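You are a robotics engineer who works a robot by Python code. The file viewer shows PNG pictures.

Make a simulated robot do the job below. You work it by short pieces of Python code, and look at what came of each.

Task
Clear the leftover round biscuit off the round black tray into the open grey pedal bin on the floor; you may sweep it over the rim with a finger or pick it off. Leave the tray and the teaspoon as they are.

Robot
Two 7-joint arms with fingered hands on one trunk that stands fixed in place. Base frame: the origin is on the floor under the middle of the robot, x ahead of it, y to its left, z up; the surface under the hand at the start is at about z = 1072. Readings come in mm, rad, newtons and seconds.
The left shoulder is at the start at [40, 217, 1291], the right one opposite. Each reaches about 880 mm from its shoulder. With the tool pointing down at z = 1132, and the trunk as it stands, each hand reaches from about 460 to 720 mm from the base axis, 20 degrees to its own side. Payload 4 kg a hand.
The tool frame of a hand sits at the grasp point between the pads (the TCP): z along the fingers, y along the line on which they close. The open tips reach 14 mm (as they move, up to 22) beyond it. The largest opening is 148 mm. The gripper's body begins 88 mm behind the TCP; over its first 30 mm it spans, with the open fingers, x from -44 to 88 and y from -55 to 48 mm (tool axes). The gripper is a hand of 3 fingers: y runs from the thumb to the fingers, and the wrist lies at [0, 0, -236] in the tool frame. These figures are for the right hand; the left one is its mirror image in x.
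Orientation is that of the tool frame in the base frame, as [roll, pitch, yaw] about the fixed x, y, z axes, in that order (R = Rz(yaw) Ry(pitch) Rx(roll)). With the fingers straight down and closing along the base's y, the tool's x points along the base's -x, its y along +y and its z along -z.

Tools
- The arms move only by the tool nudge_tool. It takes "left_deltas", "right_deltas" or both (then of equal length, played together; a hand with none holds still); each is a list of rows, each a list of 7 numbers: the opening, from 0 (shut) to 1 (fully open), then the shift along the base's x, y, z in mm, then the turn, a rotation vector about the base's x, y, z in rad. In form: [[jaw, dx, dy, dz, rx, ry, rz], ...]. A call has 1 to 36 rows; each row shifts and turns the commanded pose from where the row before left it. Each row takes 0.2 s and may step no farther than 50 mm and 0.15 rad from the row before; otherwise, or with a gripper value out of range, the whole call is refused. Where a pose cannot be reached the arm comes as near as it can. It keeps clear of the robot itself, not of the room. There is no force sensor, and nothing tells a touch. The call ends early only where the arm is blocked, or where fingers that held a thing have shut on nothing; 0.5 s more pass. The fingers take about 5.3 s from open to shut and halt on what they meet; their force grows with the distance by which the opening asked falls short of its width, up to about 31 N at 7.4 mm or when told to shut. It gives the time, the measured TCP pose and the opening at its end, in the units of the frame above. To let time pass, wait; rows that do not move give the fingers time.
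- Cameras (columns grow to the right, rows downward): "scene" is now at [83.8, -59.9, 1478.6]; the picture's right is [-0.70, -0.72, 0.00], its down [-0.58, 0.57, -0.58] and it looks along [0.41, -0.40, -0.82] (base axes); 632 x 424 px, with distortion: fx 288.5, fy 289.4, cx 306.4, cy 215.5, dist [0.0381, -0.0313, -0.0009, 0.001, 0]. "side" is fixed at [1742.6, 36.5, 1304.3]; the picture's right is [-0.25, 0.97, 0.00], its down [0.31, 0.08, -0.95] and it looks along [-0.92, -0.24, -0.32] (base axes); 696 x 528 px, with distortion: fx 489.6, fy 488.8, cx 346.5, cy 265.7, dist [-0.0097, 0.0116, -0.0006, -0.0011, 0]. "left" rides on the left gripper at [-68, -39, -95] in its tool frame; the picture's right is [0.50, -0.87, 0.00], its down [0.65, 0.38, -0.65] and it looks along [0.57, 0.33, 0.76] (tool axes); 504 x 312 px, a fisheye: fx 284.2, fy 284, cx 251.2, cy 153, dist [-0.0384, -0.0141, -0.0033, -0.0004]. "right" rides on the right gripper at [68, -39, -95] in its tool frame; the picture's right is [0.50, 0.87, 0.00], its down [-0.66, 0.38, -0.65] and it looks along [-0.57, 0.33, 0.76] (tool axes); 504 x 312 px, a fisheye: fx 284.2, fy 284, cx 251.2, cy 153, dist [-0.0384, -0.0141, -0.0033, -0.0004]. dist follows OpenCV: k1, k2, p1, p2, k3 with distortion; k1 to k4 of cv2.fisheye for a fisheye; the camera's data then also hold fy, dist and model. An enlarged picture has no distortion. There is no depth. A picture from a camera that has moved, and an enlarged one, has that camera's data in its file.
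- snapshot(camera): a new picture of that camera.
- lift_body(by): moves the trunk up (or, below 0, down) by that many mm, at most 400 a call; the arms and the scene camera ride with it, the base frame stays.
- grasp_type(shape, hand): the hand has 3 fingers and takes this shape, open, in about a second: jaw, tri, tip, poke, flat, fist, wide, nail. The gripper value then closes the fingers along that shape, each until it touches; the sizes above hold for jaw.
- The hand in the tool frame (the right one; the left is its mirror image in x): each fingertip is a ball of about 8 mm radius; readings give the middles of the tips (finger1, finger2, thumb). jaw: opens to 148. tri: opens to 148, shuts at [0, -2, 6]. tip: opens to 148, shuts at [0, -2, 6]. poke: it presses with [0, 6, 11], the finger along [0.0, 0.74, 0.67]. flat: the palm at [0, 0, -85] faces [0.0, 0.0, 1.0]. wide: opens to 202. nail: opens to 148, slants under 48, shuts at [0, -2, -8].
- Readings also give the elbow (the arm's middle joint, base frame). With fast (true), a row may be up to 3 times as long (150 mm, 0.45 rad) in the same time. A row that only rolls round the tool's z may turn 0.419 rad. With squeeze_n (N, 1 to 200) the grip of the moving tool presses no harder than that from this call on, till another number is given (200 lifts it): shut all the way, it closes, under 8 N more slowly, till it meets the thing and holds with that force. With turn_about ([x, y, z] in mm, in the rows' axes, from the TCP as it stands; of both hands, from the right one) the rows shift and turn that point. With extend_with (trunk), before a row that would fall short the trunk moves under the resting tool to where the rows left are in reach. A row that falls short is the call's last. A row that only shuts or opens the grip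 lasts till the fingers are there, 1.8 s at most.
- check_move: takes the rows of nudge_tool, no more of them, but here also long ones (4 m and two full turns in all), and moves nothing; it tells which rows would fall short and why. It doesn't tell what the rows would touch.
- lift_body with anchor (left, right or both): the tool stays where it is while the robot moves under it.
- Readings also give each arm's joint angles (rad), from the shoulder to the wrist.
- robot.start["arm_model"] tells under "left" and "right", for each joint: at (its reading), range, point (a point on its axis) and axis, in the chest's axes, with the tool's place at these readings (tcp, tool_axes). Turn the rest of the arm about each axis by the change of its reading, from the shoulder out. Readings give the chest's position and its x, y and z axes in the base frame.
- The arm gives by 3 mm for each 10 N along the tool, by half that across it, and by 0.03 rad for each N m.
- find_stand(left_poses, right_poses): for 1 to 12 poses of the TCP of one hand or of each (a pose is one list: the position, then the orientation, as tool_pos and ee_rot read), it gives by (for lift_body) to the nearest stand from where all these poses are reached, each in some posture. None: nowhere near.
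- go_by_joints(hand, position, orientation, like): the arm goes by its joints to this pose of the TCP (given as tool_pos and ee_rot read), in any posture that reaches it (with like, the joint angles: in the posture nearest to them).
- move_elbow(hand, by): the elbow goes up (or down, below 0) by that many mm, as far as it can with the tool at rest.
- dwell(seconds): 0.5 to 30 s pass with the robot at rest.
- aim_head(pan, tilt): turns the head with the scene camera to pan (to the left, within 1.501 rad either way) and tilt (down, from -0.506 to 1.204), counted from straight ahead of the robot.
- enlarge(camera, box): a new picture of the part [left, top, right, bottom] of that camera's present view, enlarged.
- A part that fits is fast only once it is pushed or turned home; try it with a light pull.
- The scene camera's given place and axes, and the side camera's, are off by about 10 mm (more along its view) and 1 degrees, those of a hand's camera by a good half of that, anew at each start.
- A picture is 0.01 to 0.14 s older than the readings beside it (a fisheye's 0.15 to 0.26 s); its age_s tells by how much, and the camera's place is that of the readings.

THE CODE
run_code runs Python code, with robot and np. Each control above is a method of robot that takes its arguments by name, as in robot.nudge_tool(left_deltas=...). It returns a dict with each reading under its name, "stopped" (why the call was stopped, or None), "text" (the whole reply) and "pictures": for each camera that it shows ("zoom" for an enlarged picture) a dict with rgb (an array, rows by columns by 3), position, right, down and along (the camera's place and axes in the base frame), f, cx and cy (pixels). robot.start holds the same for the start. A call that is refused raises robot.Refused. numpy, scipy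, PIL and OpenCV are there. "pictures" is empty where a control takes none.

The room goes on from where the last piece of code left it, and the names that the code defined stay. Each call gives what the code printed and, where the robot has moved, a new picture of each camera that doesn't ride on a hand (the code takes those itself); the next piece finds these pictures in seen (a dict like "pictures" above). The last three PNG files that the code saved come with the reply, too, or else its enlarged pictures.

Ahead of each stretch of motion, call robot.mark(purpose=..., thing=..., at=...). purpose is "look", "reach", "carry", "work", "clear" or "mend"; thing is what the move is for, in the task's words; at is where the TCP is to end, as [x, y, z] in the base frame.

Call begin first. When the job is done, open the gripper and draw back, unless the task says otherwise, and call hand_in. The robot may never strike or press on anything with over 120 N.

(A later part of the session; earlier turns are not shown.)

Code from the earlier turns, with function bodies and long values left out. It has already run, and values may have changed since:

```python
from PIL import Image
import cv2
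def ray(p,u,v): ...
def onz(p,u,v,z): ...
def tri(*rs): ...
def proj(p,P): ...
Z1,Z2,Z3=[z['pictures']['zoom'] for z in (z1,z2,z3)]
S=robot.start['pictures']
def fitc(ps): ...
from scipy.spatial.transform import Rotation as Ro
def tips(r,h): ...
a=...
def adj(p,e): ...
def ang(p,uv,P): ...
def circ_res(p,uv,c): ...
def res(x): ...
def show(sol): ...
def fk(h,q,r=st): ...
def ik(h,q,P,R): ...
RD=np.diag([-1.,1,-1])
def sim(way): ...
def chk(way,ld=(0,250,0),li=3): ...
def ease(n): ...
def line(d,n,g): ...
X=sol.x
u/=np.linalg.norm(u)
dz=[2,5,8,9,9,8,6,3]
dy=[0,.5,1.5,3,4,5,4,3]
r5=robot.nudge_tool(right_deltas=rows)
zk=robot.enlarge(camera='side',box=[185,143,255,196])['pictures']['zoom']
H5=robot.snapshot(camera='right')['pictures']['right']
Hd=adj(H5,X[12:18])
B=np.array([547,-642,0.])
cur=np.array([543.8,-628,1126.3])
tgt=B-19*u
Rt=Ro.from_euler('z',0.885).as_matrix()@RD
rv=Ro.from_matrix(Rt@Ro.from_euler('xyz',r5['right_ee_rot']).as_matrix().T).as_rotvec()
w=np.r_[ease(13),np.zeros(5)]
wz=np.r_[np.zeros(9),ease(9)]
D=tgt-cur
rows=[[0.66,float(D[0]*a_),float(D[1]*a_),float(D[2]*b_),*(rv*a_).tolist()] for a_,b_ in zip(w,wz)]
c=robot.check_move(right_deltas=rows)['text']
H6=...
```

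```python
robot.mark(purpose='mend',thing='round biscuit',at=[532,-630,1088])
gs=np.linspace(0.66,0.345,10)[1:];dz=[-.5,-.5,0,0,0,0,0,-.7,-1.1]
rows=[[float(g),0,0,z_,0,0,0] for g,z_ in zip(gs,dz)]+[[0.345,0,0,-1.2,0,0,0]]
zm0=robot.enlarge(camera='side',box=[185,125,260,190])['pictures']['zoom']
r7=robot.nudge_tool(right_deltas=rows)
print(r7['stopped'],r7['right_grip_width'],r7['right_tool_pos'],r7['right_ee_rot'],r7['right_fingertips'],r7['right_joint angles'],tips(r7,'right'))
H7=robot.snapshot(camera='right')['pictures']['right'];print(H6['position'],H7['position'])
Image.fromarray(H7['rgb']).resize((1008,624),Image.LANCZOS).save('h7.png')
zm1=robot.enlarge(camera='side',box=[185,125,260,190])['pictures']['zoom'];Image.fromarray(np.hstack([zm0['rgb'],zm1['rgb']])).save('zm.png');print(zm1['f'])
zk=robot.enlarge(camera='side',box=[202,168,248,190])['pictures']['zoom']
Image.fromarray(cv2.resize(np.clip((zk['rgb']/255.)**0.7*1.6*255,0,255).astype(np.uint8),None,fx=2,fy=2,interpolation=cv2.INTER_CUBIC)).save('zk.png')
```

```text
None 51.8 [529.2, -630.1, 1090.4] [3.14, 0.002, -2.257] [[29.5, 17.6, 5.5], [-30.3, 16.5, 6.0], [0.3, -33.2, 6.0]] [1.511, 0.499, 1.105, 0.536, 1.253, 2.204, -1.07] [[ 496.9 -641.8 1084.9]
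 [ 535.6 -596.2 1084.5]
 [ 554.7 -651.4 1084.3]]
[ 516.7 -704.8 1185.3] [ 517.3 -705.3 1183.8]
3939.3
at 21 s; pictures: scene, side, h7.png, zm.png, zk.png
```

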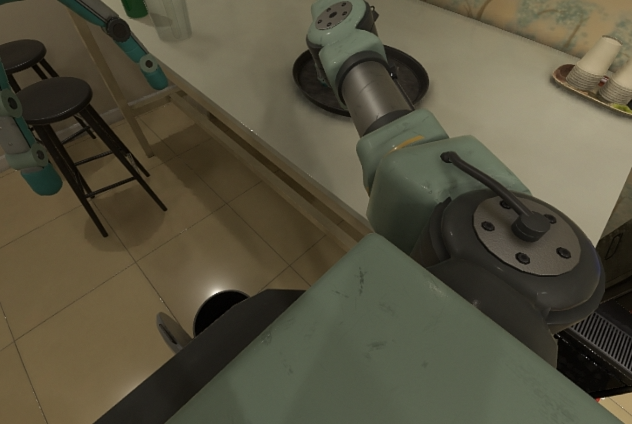

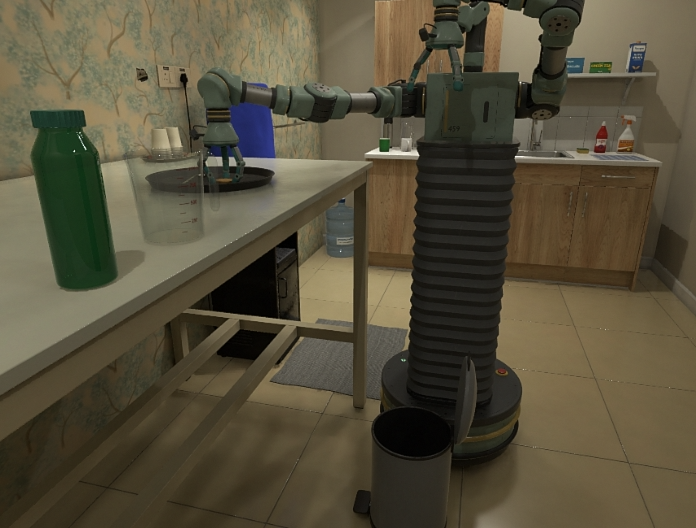

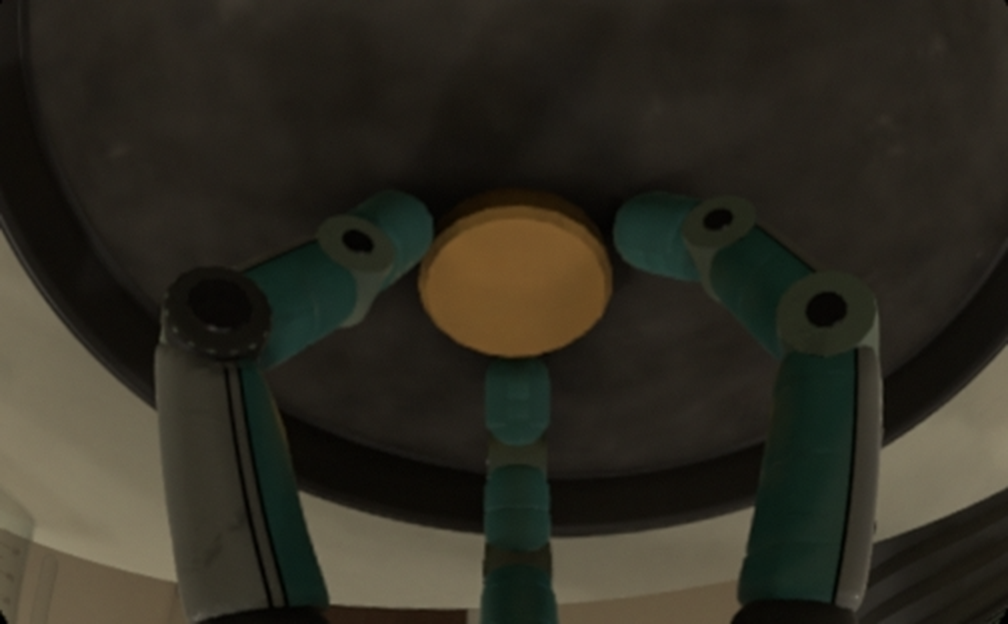

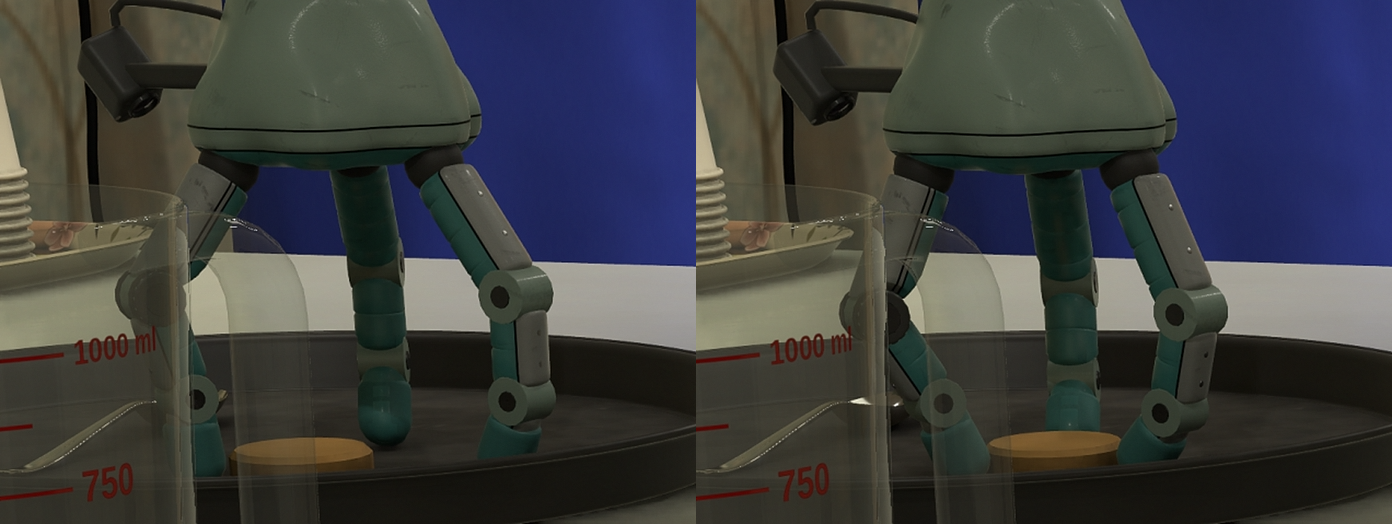

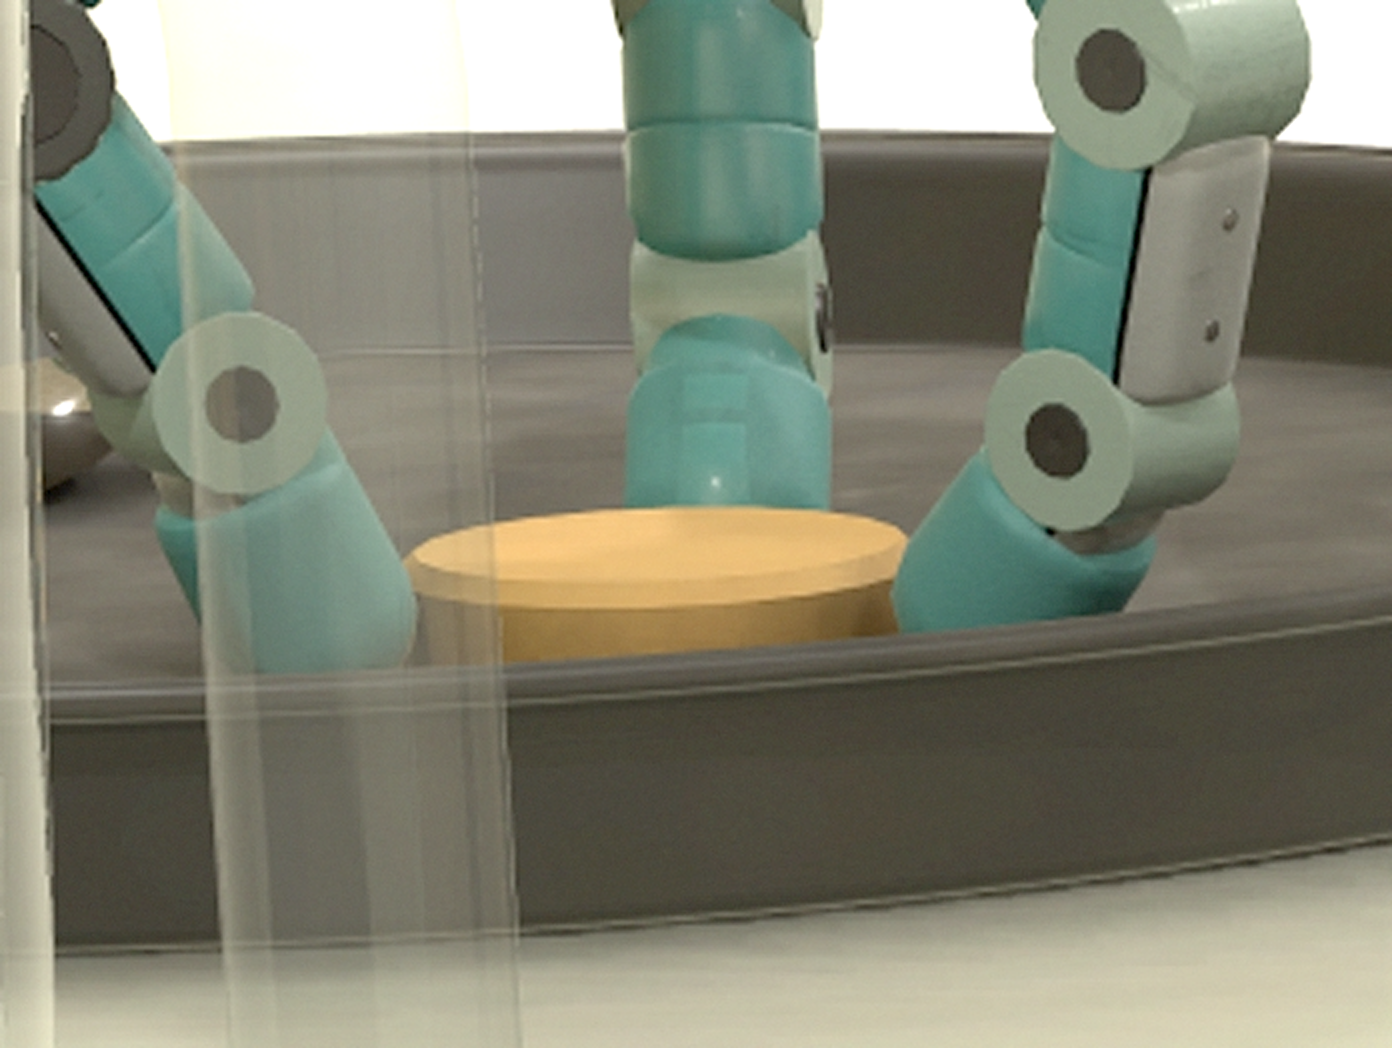

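```python
robot.mark(purpose='mend',thing='round biscuit',at=[531,-630,1090])
r8=robot.nudge_tool(right_deltas=[[0,0,0,0,0,0,0]],squeeze_n=5)
def rep(r): print(r['stopped'],r['t'],r['right_grip_width'],r['right_tool_pos'],r['right_ee_rot'],r['right_fingertips'],r['right_joint angles'],r['right_elbow'])
rep(r8)
H8=robot.snapshot(camera='right')['pictures']['right']
Image.fromarray(H8['rgb']).resize((1008,624),Image.LANCZOS).save('h8.png')
zk=robot.enlarge(camera='side',box=[202,168,248,190])['pictures']['zoom']
Image.fromarray(cv2.resize(np.clip((zk['rgb']/255.)**0.7*1.6*255,0,255).astype(np.uint8),None,fx=2,fy=2,interpolation=cv2.INTER_CUBIC)).save('zk.png')
```

```text
None 22.4 42.6 [529.7, -628.8, 1090.4] [3.14, 0.001, -2.255] [[27.3, 14.7, 6.3], [-24.6, 14.7, 6.6], [0.3, -28.0, 6.4]] [1.511, 0.497, 1.105, 0.539, 1.248, 2.21, -1.075] [347.9, -412.7, 1288.5]
at 22 s; pictures: scene, side, h8.png, zk.png
```

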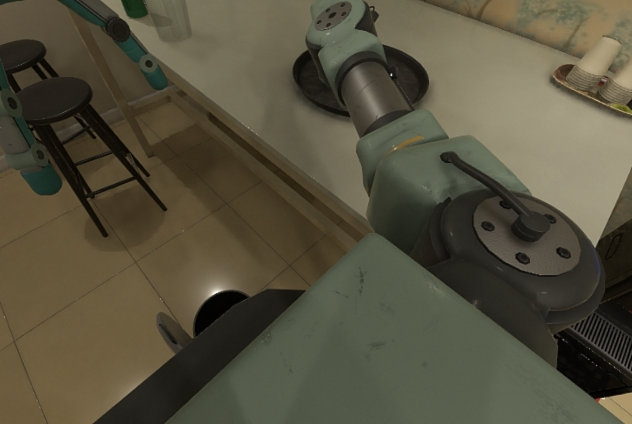

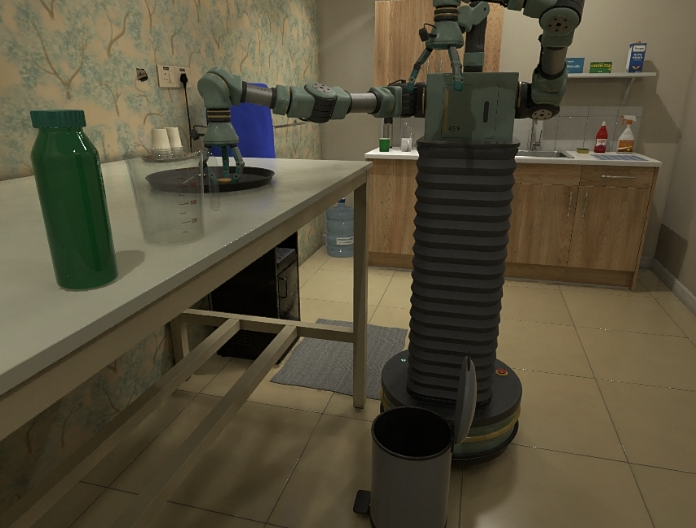

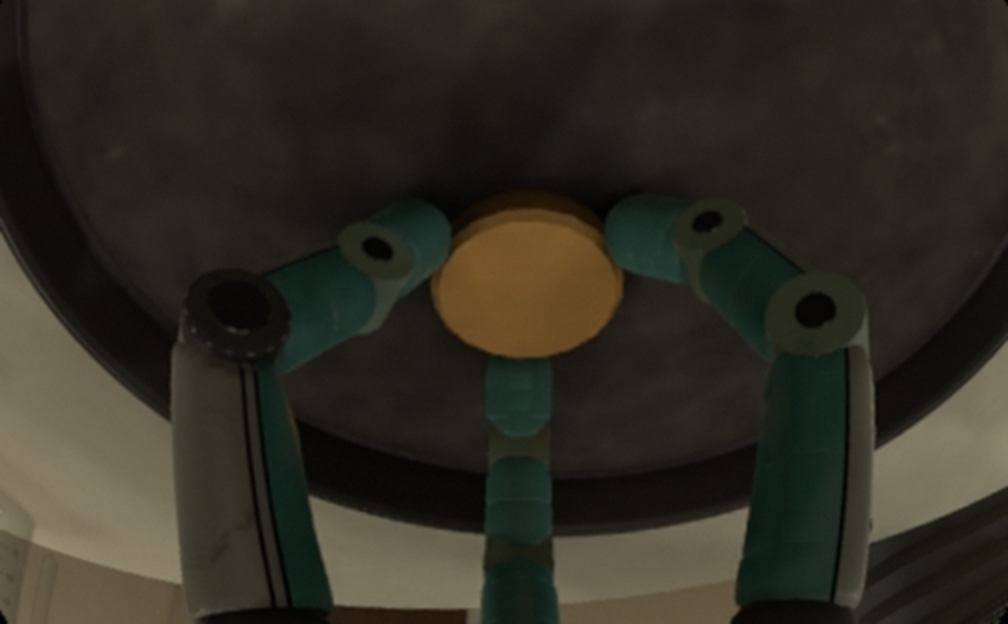

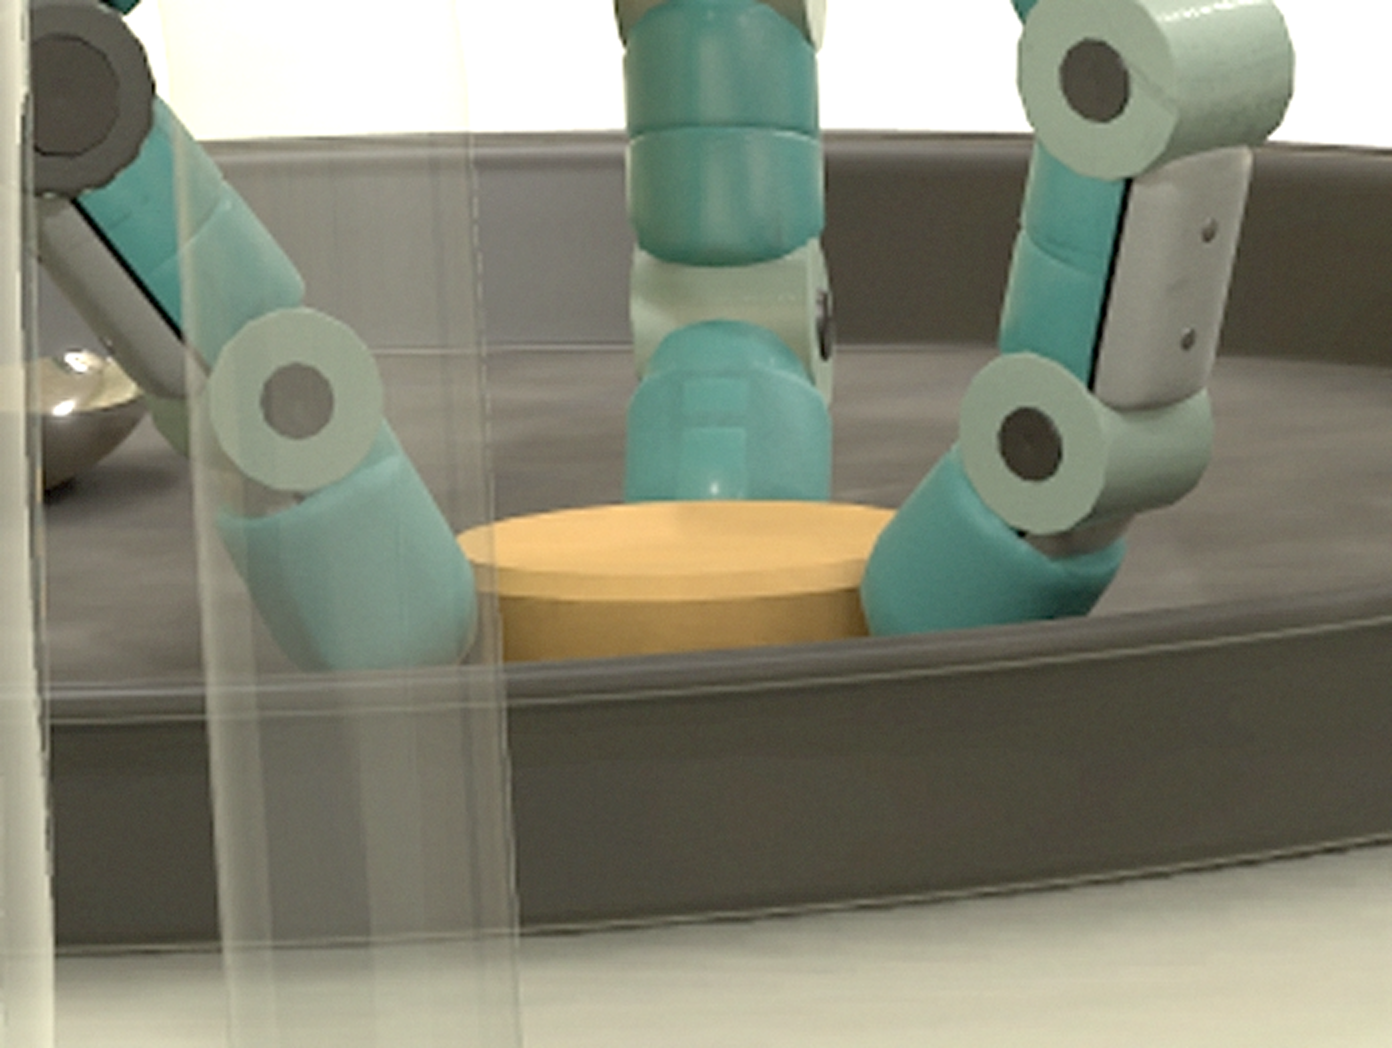

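```python
robot.mark(purpose='carry',thing='round biscuit',at=[530,-623,1141])
dz=[2,4,7,8,8,8,8,5,3];dy=[0,0,0,0,1,1,2,2,1]
r9=robot.nudge_tool(right_deltas=[[0,0,y_,z_,0,0,0] for y_,z_ in zip(dy,dz)]);rep(r9)
H9=robot.snapshot(camera='right')['pictures']['right']
Image.fromarray(H9['rgb']).resize((1008,624),Image.LANCZOS).save('h9.png')
zk=robot.enlarge(camera='side',box=[200,145,250,182])['pictures']['zoom'];Image.fromarray(zk['rgb']).save('zk.png')
```

```text
None 24.7 42.1 [530.0, -622.4, 1139.3] [3.14, 0.003, -2.255] [[26.6, 16.2, 6.7], [-24.6, 14.7, 6.6], [0.3, -28.0, 6.4]] [1.604, 0.485, 1.065, 0.543, 1.129, 2.33, -1.154] [351.6, -412.4, 1317.1]
at 25 s; pictures: scene, side, h9.png, zk.png
```

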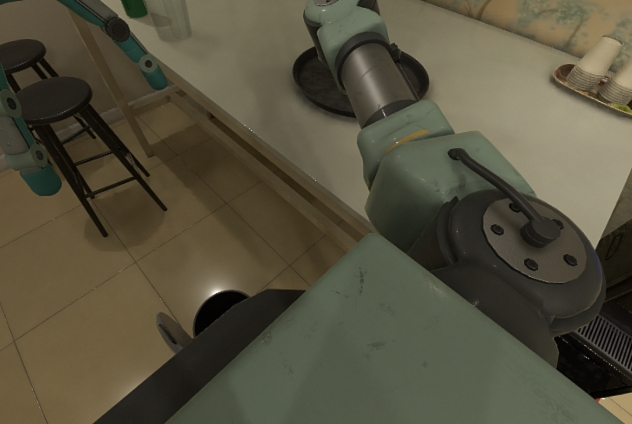

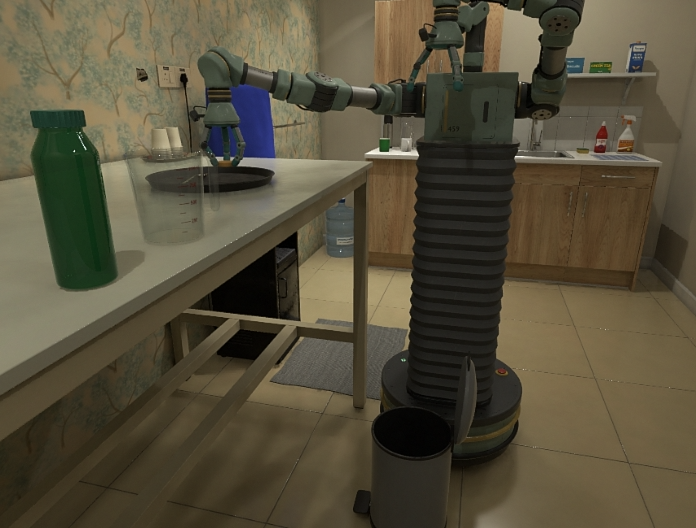

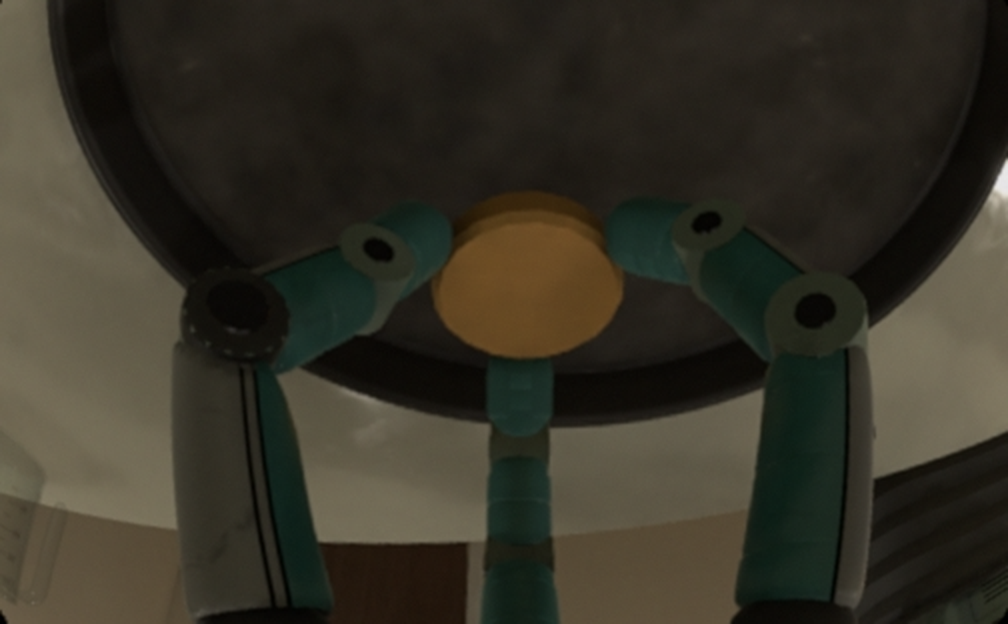

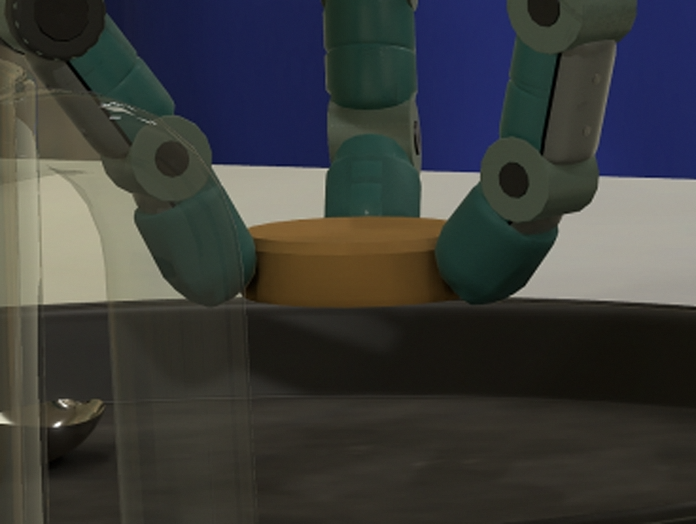

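```python
from scipy.interpolate import CubicSpline
W=np.array([[530.3,-622.5,1140],[598,-440,1146],[628,-265,1130],[620,-185,1020],[572,-128,860],[495,-89,730]],float)
s=np.r_[0,np.cumsum(np.linalg.norm(np.diff(W,axis=0),axis=1))];cs=CubicSpline(s,W,bc_type='natural')
n=32;v=np.minimum(1,np.minimum((np.arange(n)+.5)/6,(n-np.arange(n)-.5)/6));v=(1-np.cos(np.pi*v))/2
P=cs(np.r_[0,np.cumsum(v)]/v.sum()*s[-1]);dP=np.diff(P,axis=0);print(np.linalg.norm(dP,axis=1).max())
Rr=[[0,*d.tolist(),0,0,0] for d in dP]
Lr=line([0,230,0],14,1)+[[1,0,0,0,0,0,0]]*(n-14)
print(robot.check_move(right_deltas=Rr,left_deltas=Lr)['text'])
q=r9['right_joint angles']
for i,p in enumerate(P):
    q,e=ik('right',q,p,Rt)
    if i%3==2: print(p,np.round(q,2).tolist(),fk('right',q)[2][3],round(e,1))
```

```text
34.672780494456205
every row is in reach
left fingertips at the last pose, as now bent (base frame): [[447.0, 204.0, 1323.0], [305.0, 204.0, 1323.0], [376.0, 81.0, 1323.0]]
right fingertips at the last pose, as now bent (base frame): [[467.0, -99.0, 725.0], [500.0, -60.0, 725.0], [518.0, -106.0, 725.0]]
[ 532.3 -617.8 1140. ] [1.62, 0.51, 1.06, 0.45, 1.17, 2.28, -1.06] [ 345.3 -417.7 1321.1] 0.0
[ 555.  -563.7 1140.6] [1.57, 0.33, 1.08, 0.68, 1.06, 2.39, -1.17] [ 377.1 -360.5 1305.2] 0.0
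[ 588.3 -472.8 1143.8] [1.54, 0.11, 1.08, 0.85, 0.97, 2.47, -1.17] [ 400.6 -283.6 1296.1] 0.0
[ 613.6 -373.2 1150.6] [1.54, -0.09, 1.07, 0.94, 0.9, 2.54, -1.1] [ 406.7 -210.  1293.8] 0.0
[ 627.1 -278.9 1137.3] [1.49, -0.26, 1.01, 0.99, 0.91, 2.57, -0.99] [ 399.9 -147.6 1277.3] 0.0
[ 626.4 -211.9 1072.2] [1.32, -0.37, 0.89, 1.06, 1.1, 2.51, -0.82] [ 382.6 -105.4 1223.1] 0.0
[ 612.7 -168.7  981.3] [1.07, -0.4, 0.67, 1.11, 1.39, 2.43, -0.62] [ 353.3  -91.3 1148.4] 0.0
[ 586.3 -138.2  893.3] [0.85, -0.4, 0.5, 1.14, 1.67, 2.28, -0.39] [ 315.   -87.3 1086.7] 0.0
[ 545.5 -112.9  810.1] [0.65, -0.4, 0.37, 1.17, 1.89, 2.09, -0.19] [ 267.9  -84.1 1037.1] 0.0
[504.3 -93.2 744.2] [0.49, -0.4, 0.3, 1.16, 2.04, 1.91, -0.02] [ 226.5  -82.  1006.4] 0.0
[495. -89. 730.] [0.46, -0.4, 0.28, 1.15, 2.07, 1.87, 0.02] [ 218.1  -81.7 1001.3] 0.0
at 25 s; pictures: scene, side
```

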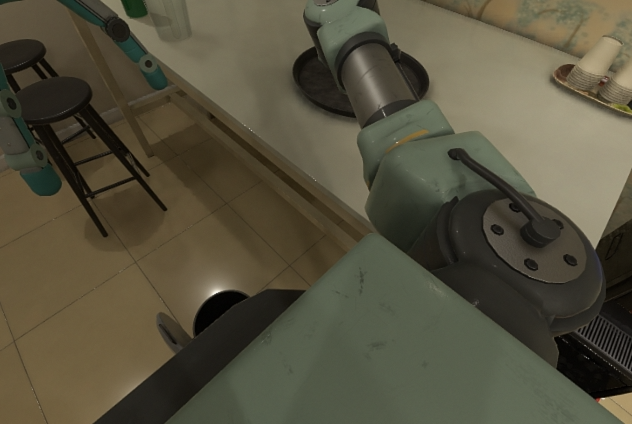

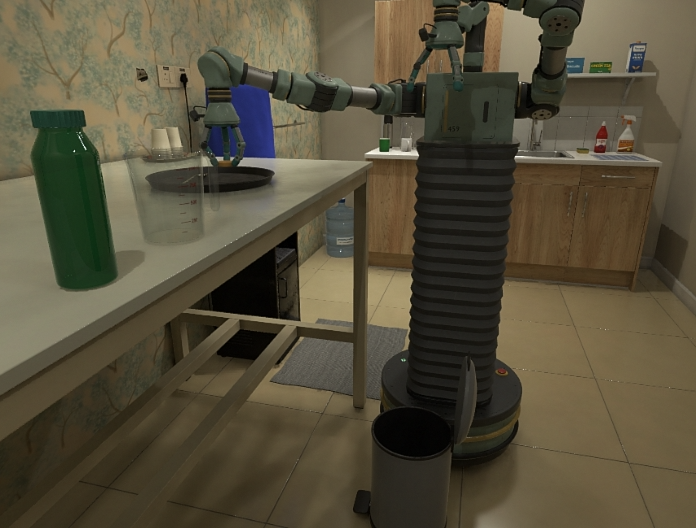

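```python
W[-1]=[503,-92,712]
s=np.r_[0,np.cumsum(np.linalg.norm(np.diff(W,axis=0),axis=1))];cs=CubicSpline(s,W,bc_type='natural')
P=cs(np.r_[0,np.cumsum(v)]/v.sum()*s[-1]);Rr=[[0,*d.tolist(),0,0,0] for d in np.diff(P,axis=0)]
c=robot.check_move(right_deltas=Rr,left_deltas=Lr)['text'];print(c)
if c.startswith('every'):
    robot.mark(purpose='carry',thing='round biscuit',at=W[-1].tolist())
    r10=robot.nudge_tool(right_deltas=Rr,left_deltas=Lr);print(r10['text'])
    H10=robot.snapshot(camera='right')['pictures']['right']
    im=cv2.resize(H10['rgb'],None,fx=2,fy=2,interpolation=cv2.INTER_CUBIC)
    for q_ in 2*proj(adj(H10,X[12:18]),X[25:28]+X[28]*np.stack([np.cos(a),np.sin(a),0*a],1))[::4]: cv2.circle(im,tuple(np.round(q_).astype(int).tolist()),1,(255,0,0),1)
    Image.fromarray(im).save('h10.png')
```

```text
every row is in reach
left fingertips at the last pose, as now bent (base frame): [[447.0, 204.0, 1323.0], [305.0, 204.0, 1323.0], [376.0, 81.0, 1323.0]]
right fingertips at the last pose, as now bent (base frame): [[474.0, -102.0, 706.0], [508.0, -63.0, 706.0], [526.0, -109.0, 707.0]]
t: 32.8
left_tool_pos: [375.7, 163.3, 1329.2]
left_ee_rot: [-3.141, -0.001, 3.141]
left_grip_width: 148.0
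left_shape: jaw
left_fingertips: [[-70.9, 41.0, 6.6], [71.2, 40.6, 5.5], [-0.3, -81.7, 6.4]]
left_joint angles: [2.248, 0.651, -1.548, 1.887, -1.726, 2.255, -1.063]
left_elbow: [280.4, 413.1, 1487.6]
right_tool_pos: [505.3, -92.4, 710.7]
right_ee_rot: [-3.14, 0.007, -2.256]
right_grip_width: 42.7
right_shape: jaw
right_fingertips: [[26.7, 14.8, 5.9], [-24.6, 14.7, 6.6], [0.3, -28.0, 6.4]]
right_joint angles: [0.466, -0.187, -0.094, 1.058, 2.429, 1.861, 0.267]
right_elbow: [228.4, -144.6, 986.2]
left joints allow a turn about the tool's z of: [1.92, -4.363]
right joints allow a turn about the tool's z of: [0.175, -3.491]
trunk travel left (down, up): [-462.0, 43.0]
chest position: [5.6, 1.5, 1291.9]
chest axes: [[1.0, 0.0, -0.0041], [0.0, 1.0, -0.0009], [0.0041, 0.0009, 1.0]]
head pan, tilt: [-0.773, 0.951]
at 33 s; pictures: scene, side, h10.png
```

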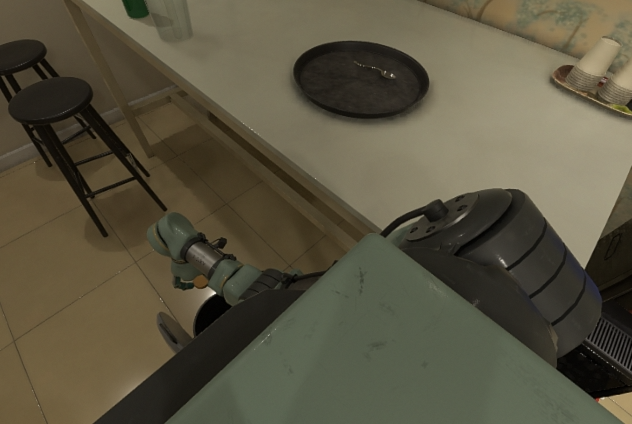

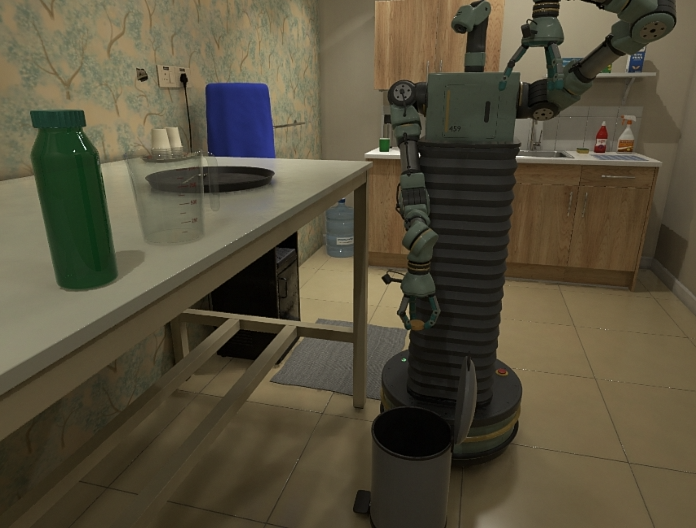

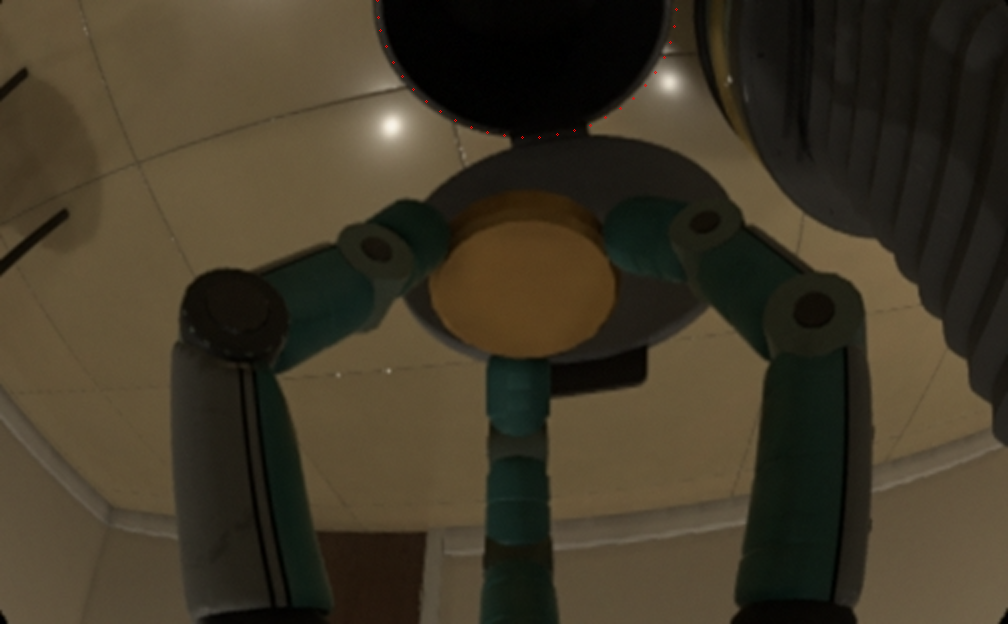

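```python
Sd=adj(S['side'],X[6:12]);He=adj(H10,X[12:18])
def onx(p,u_,v_,x):
    o,d=ray(p,u_,v_);return o+d*(x-o[0])/d[0]
lid=tri(ray(adj(Z3,X[6:12]),484,45),ray(He,575/2,394/2));print('lid top',lid)
le=onx(adj(Z3,X[6:12]),447,170,380);print('lid inner edge (worst case)',le)
sh=onx(Sd,387,97,0);print('shoulder edge',sh,'elbow',onx(Sd,396,200,220))
if lid[0][1]>20 and sh[1]>-305:
    robot.mark(purpose='carry',thing='round biscuit',at=[504,-92,381])
    r11=robot.lift_body(by=-330);rep(r11)
    H11=robot.snapshot(camera='right')['pictures']['right']
    Image.fromarray(H11['rgb']).resize((1008,624),Image.LANCZOS).save('h11.png')
    zk=robot.enlarge(camera='side',box=[330,320,510,480])['pictures']['zoom'];Image.fromarray(zk['rgb']).save('zk.png')
```

```text
lid top (array([494. ,  56.9, 620.5]), [2.0161810191350606, 2.0161810191351055])
lid inner edge (worst case) [380.   31.8 395.4]
shoulder edge [   0.  -281.3 1300.9] elbow [ 220.  -204.4  993. ]
None 34.7 42.7 [505.1, -93.6, 608.5] [-3.138, 0.001, -2.258] [[26.6, 14.9, 5.8], [-25.1, 14.7, 5.5], [0.3, -28.0, 6.4]] [0.471, -0.185, -0.101, 1.056, 2.431, 1.868, 0.269] [225.3, -145.9, 883.0]
at 35 s; pictures: scene, side, h11.png, zk.png
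```

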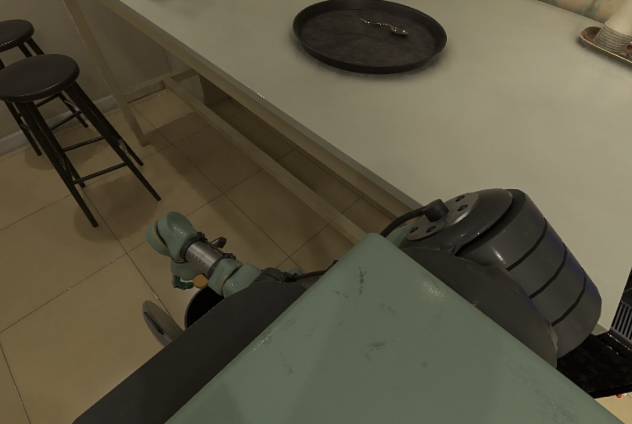

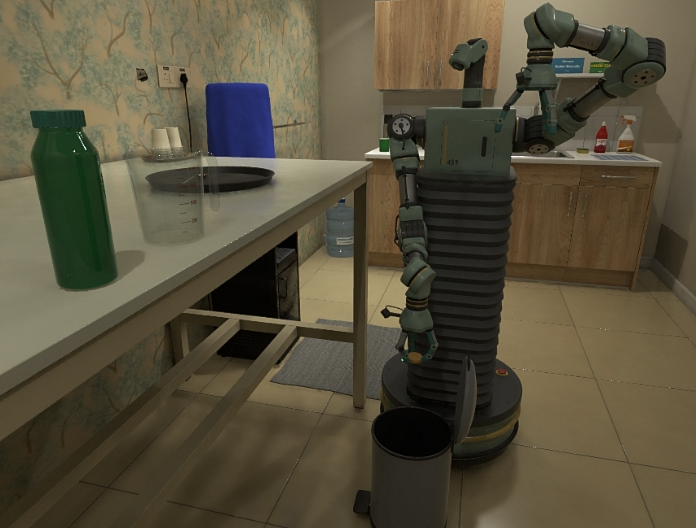

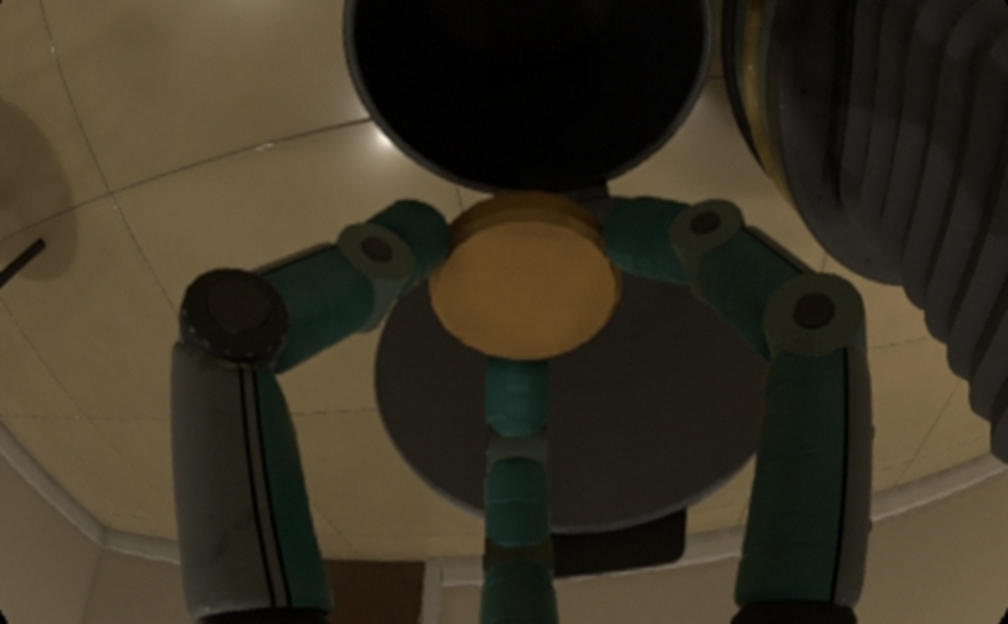

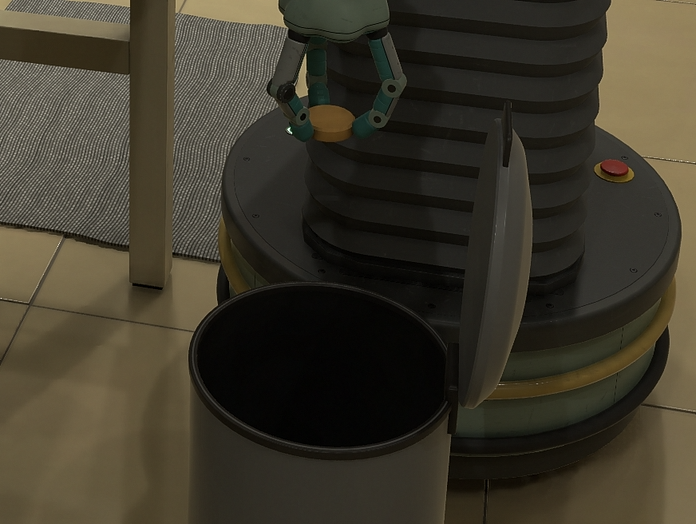

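```python
print(r11['text'])
zk=robot.enlarge(camera='side',box=[320,90,520,300])['pictures']['zoom'];Image.fromarray(zk['rgb']).save('zk.png')
```

```text
t: 34.7
left_tool_pos: [374.4, 161.6, 1226.3]
left_ee_rot: [-3.141, -0.001, 3.14]
left_grip_width: 148.0
left_shape: jaw
left_fingertips: [[-70.9, 41.0, 6.6], [71.2, 40.6, 5.5], [-0.3, -81.7, 6.4]]
left_joint angles: [2.243, 0.648, -1.534, 1.881, -1.737, 2.272, -1.07]
left_elbow: [283.3, 414.5, 1381.1]
right_tool_pos: [505.1, -93.6, 608.5]
right_ee_rot: [-3.138, 0.001, -2.258]
right_grip_width: 42.7
right_shape: jaw
right_fingertips: [[26.6, 14.9, 5.8], [-25.1, 14.7, 5.5], [0.3, -28.0, 6.4]]
right_joint angles: [0.471, -0.185, -0.101, 1.056, 2.431, 1.868, 0.269]
right_elbow: [225.3, -145.9, 883.0]
right hand out of reach, approached as far as the arm can: row 1 (row 1: the arm would meet the robot's body; short by 227.0 mm and 0.0 rad)
trunk travel left (down, up): [-360.0, 146.0]
chest position: [4.6, 0.5, 1187.9]
chest axes: [[1.0, 0.0, -0.0038], [0.0, 1.0, -0.0008], [0.0038, 0.0008, 1.0]]
head pan, tilt: [-0.773, 0.951]
at 35 s; pictures: zk.png
```

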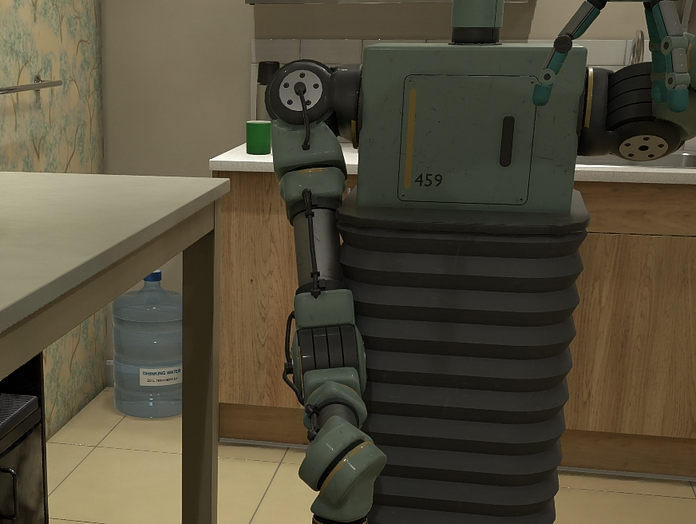

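```python
rows=line([0,0,-70],7,0)
c=robot.check_move(right_deltas=rows)['text'];print(c)
if c.startswith('every'):
    robot.mark(purpose='carry',thing='round biscuit',at=[504,-93,390])
    r12=robot.nudge_tool(right_deltas=rows);rep(r12)
    if r12['stopped'] is None and r12['right_elbow'][0]>250 and r12['right_elbow'][1]>-220:
        r13=robot.lift_body(by=-150);print(r13['text'])
    H11=robot.snapshot(camera='right')['pictures']['right']
    Image.fromarray(H11['rgb']).resize((1008,624),Image.LANCZOS).save('h11.png')
    zk=robot.enlarge(camera='side',box=[330,320,510,480])['pictures']['zoom'];Image.fromarray(zk['rgb']).save('zk.png')
```

```text
every row is in reach
right fingertips at the last pose, as now bent (base frame): [[477.0, -104.0, 531.0], [509.0, -64.0, 532.0], [526.0, -111.0, 531.0]]
None 36.8 42.7 [504.5, -91.7, 538.6] [-3.138, 0.001, -2.258] [[26.6, 14.9, 5.8], [-25.1, 14.7, 5.5], [0.3, -28.0, 6.4]] [0.564, -0.215, 0.037, 0.628, 2.522, 1.419, 0.443] [257.5, -140.5, 902.2]
t: 38.7
left_tool_pos: [374.5, 162.4, 1120.1]
left_ee_rot: [-3.141, -0.001, 3.14]
left_grip_width: 148.0
left_shape: jaw
left_fingertips: [[-70.9, 41.0, 6.6], [71.2, 40.6, 5.5], [-0.3, -81.7, 6.4]]
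left_joint angles: [2.241, 0.649, -1.532, 1.881, -1.738, 2.272, -1.072]
left_elbow: [282.4, 412.9, 1275.1]
right_tool_pos: [504.2, -92.2, 432.1]
right_ee_rot: [-3.138, 0.001, -2.258]
right_grip_width: 42.7
right_shape: jaw
right_fingertips: [[26.6, 14.9, 5.8], [-25.1, 14.7, 5.5], [0.3, -28.0, 6.4]]
right_joint angles: [0.56, -0.211, 0.021, 0.639, 2.531, 1.429, 0.443]
right_elbow: [254.4, -138.0, 797.3]
right hand out of reach, approached as far as the arm can: row 1 (row 1: the arm would meet the robot's body; short by 43.0 mm and 0.0 rad)
trunk travel left (down, up): [-253.0, 253.0]
chest position: [3.8, 1.4, 1082.0]
chest axes: [[1.0, 0.0, -0.0039], [0.0, 1.0, -0.0009], [0.0039, 0.0009, 1.0]]
head pan, tilt: [-0.773, 0.951]
at 39 s; pictures: scene, side, h11.png, zk.png
```

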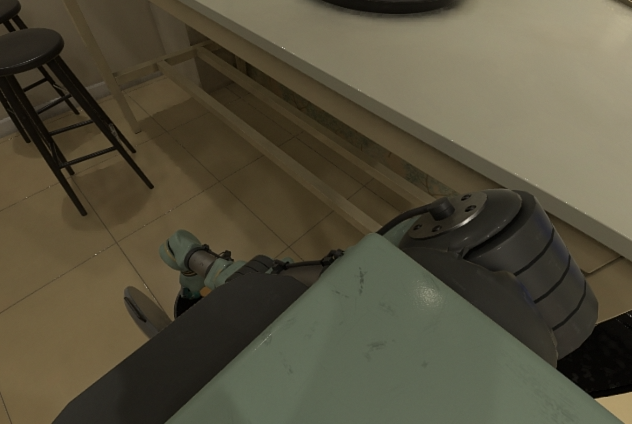

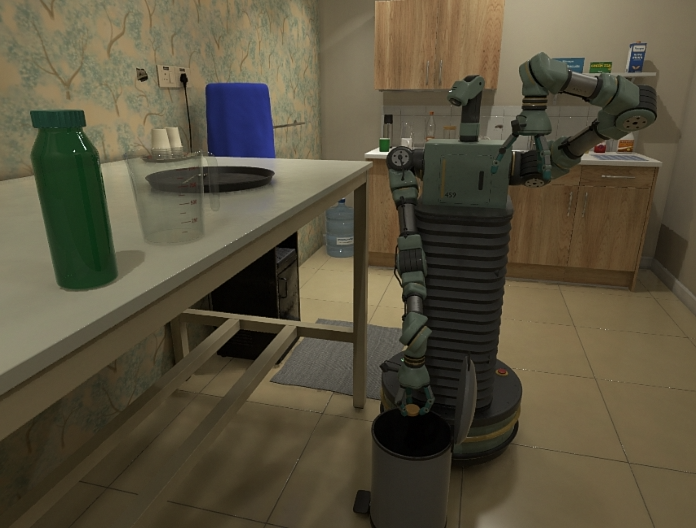

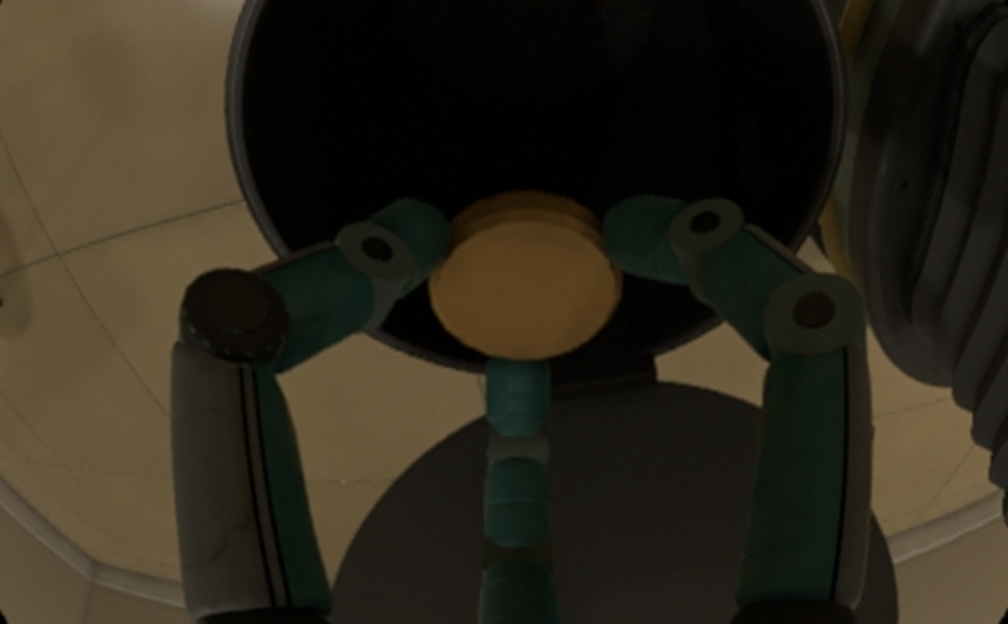

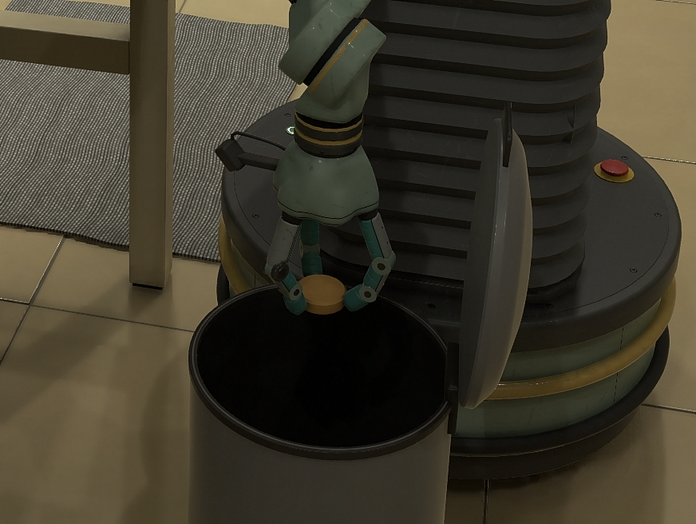

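```python
robot.mark(purpose='clear',thing='round biscuit',at=[504,-92,432])
r14=robot.nudge_tool(right_deltas=[[0.6,0,0,0,0,0,0]]);rep(r14)
H12=robot.snapshot(camera='right')['pictures']['right']
Image.fromarray((255*(H12['rgb']/255.)**0.6).astype(np.uint8)).resize((1008,624),Image.LANCZOS).save('h12.png')
```

```text
None 40.1 87.3 [504.1, -92.2, 431.7] [-3.138, 0.001, -2.258] [[45.5, 26.3, 5.5], [-45.1, 26.0, 6.6], [0.0, -52.4, 5.6]] [0.56, -0.211, 0.021, 0.637, 2.531, 1.428, 0.443] [254.4, -138.0, 797.3]
at 40 s; pictures: scene, side, h12.png
```

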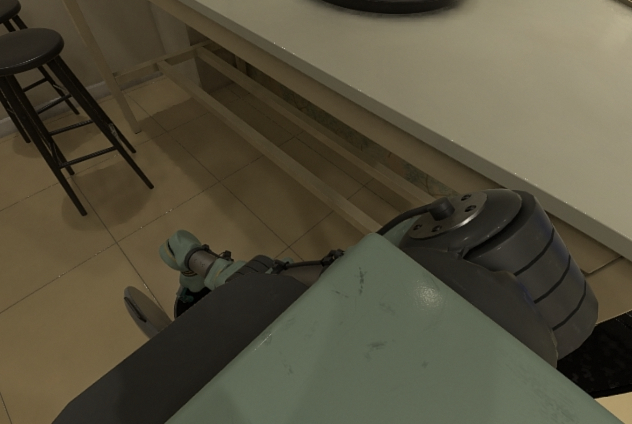

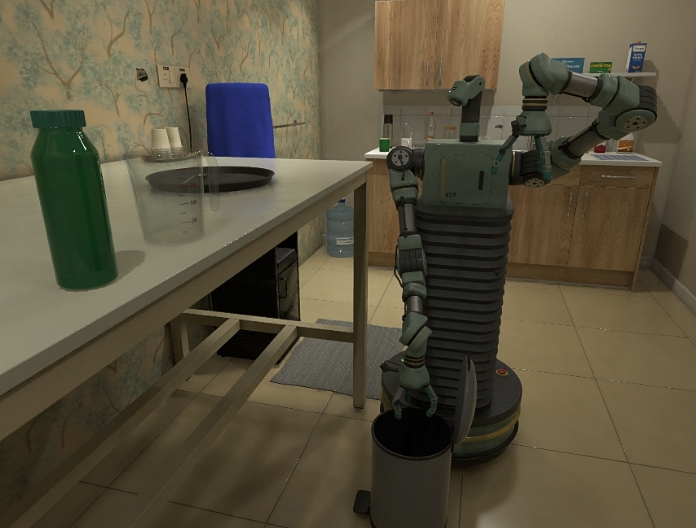

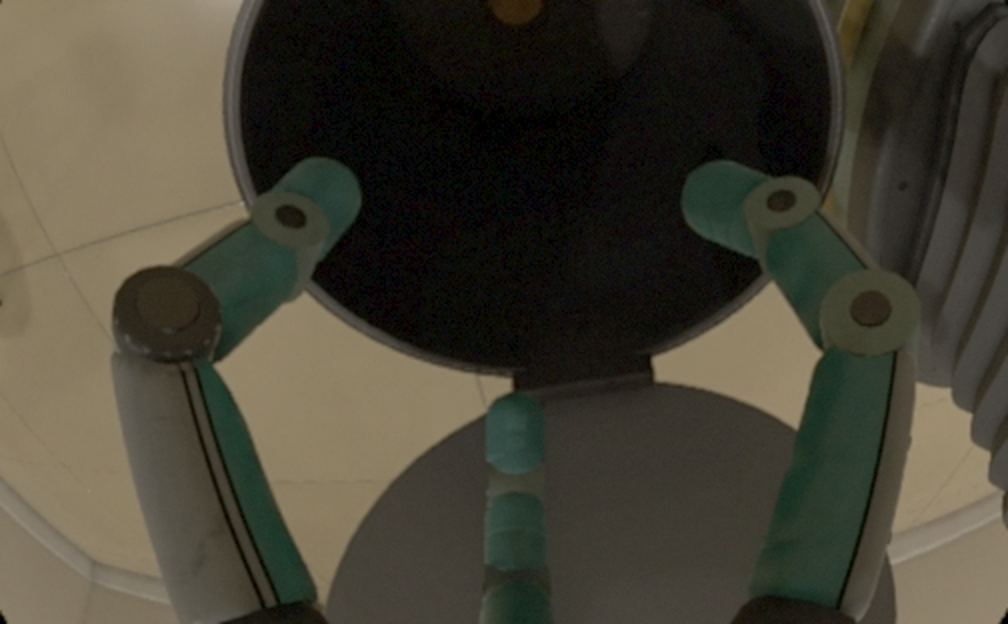

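```python
robot.mark(purpose='clear',thing='grey pedal bin',at=[504,-92,642])
r15=robot.lift_body(by=210);rep(r15)
zn=robot.enlarge(camera='side',box=[135,140,295,220])['pictures']['zoom']
zo=robot.enlarge(camera='side',box=[330,340,510,528])['pictures']['zoom']
Image.fromarray(np.hstack([Z2['rgb'],zn['rgb']])).save('c1.png');Image.fromarray(np.hstack([Z3['rgb'],zo['rgb']])).save('c2.png')
```

```text
None 43.3 88.5 [504.0, -91.9, 641.9] [-3.14, -0.001, -2.258] [[45.5, 26.3, 5.5], [-45.1, 26.0, 6.6], [0.0, -52.4, 5.6]] [0.562, -0.209, 0.019, 0.63, 2.536, 1.421, 0.449] [254.7, -141.3, 1004.1]
at 43 s; pictures: scene, side, c1.png, c2.png
```

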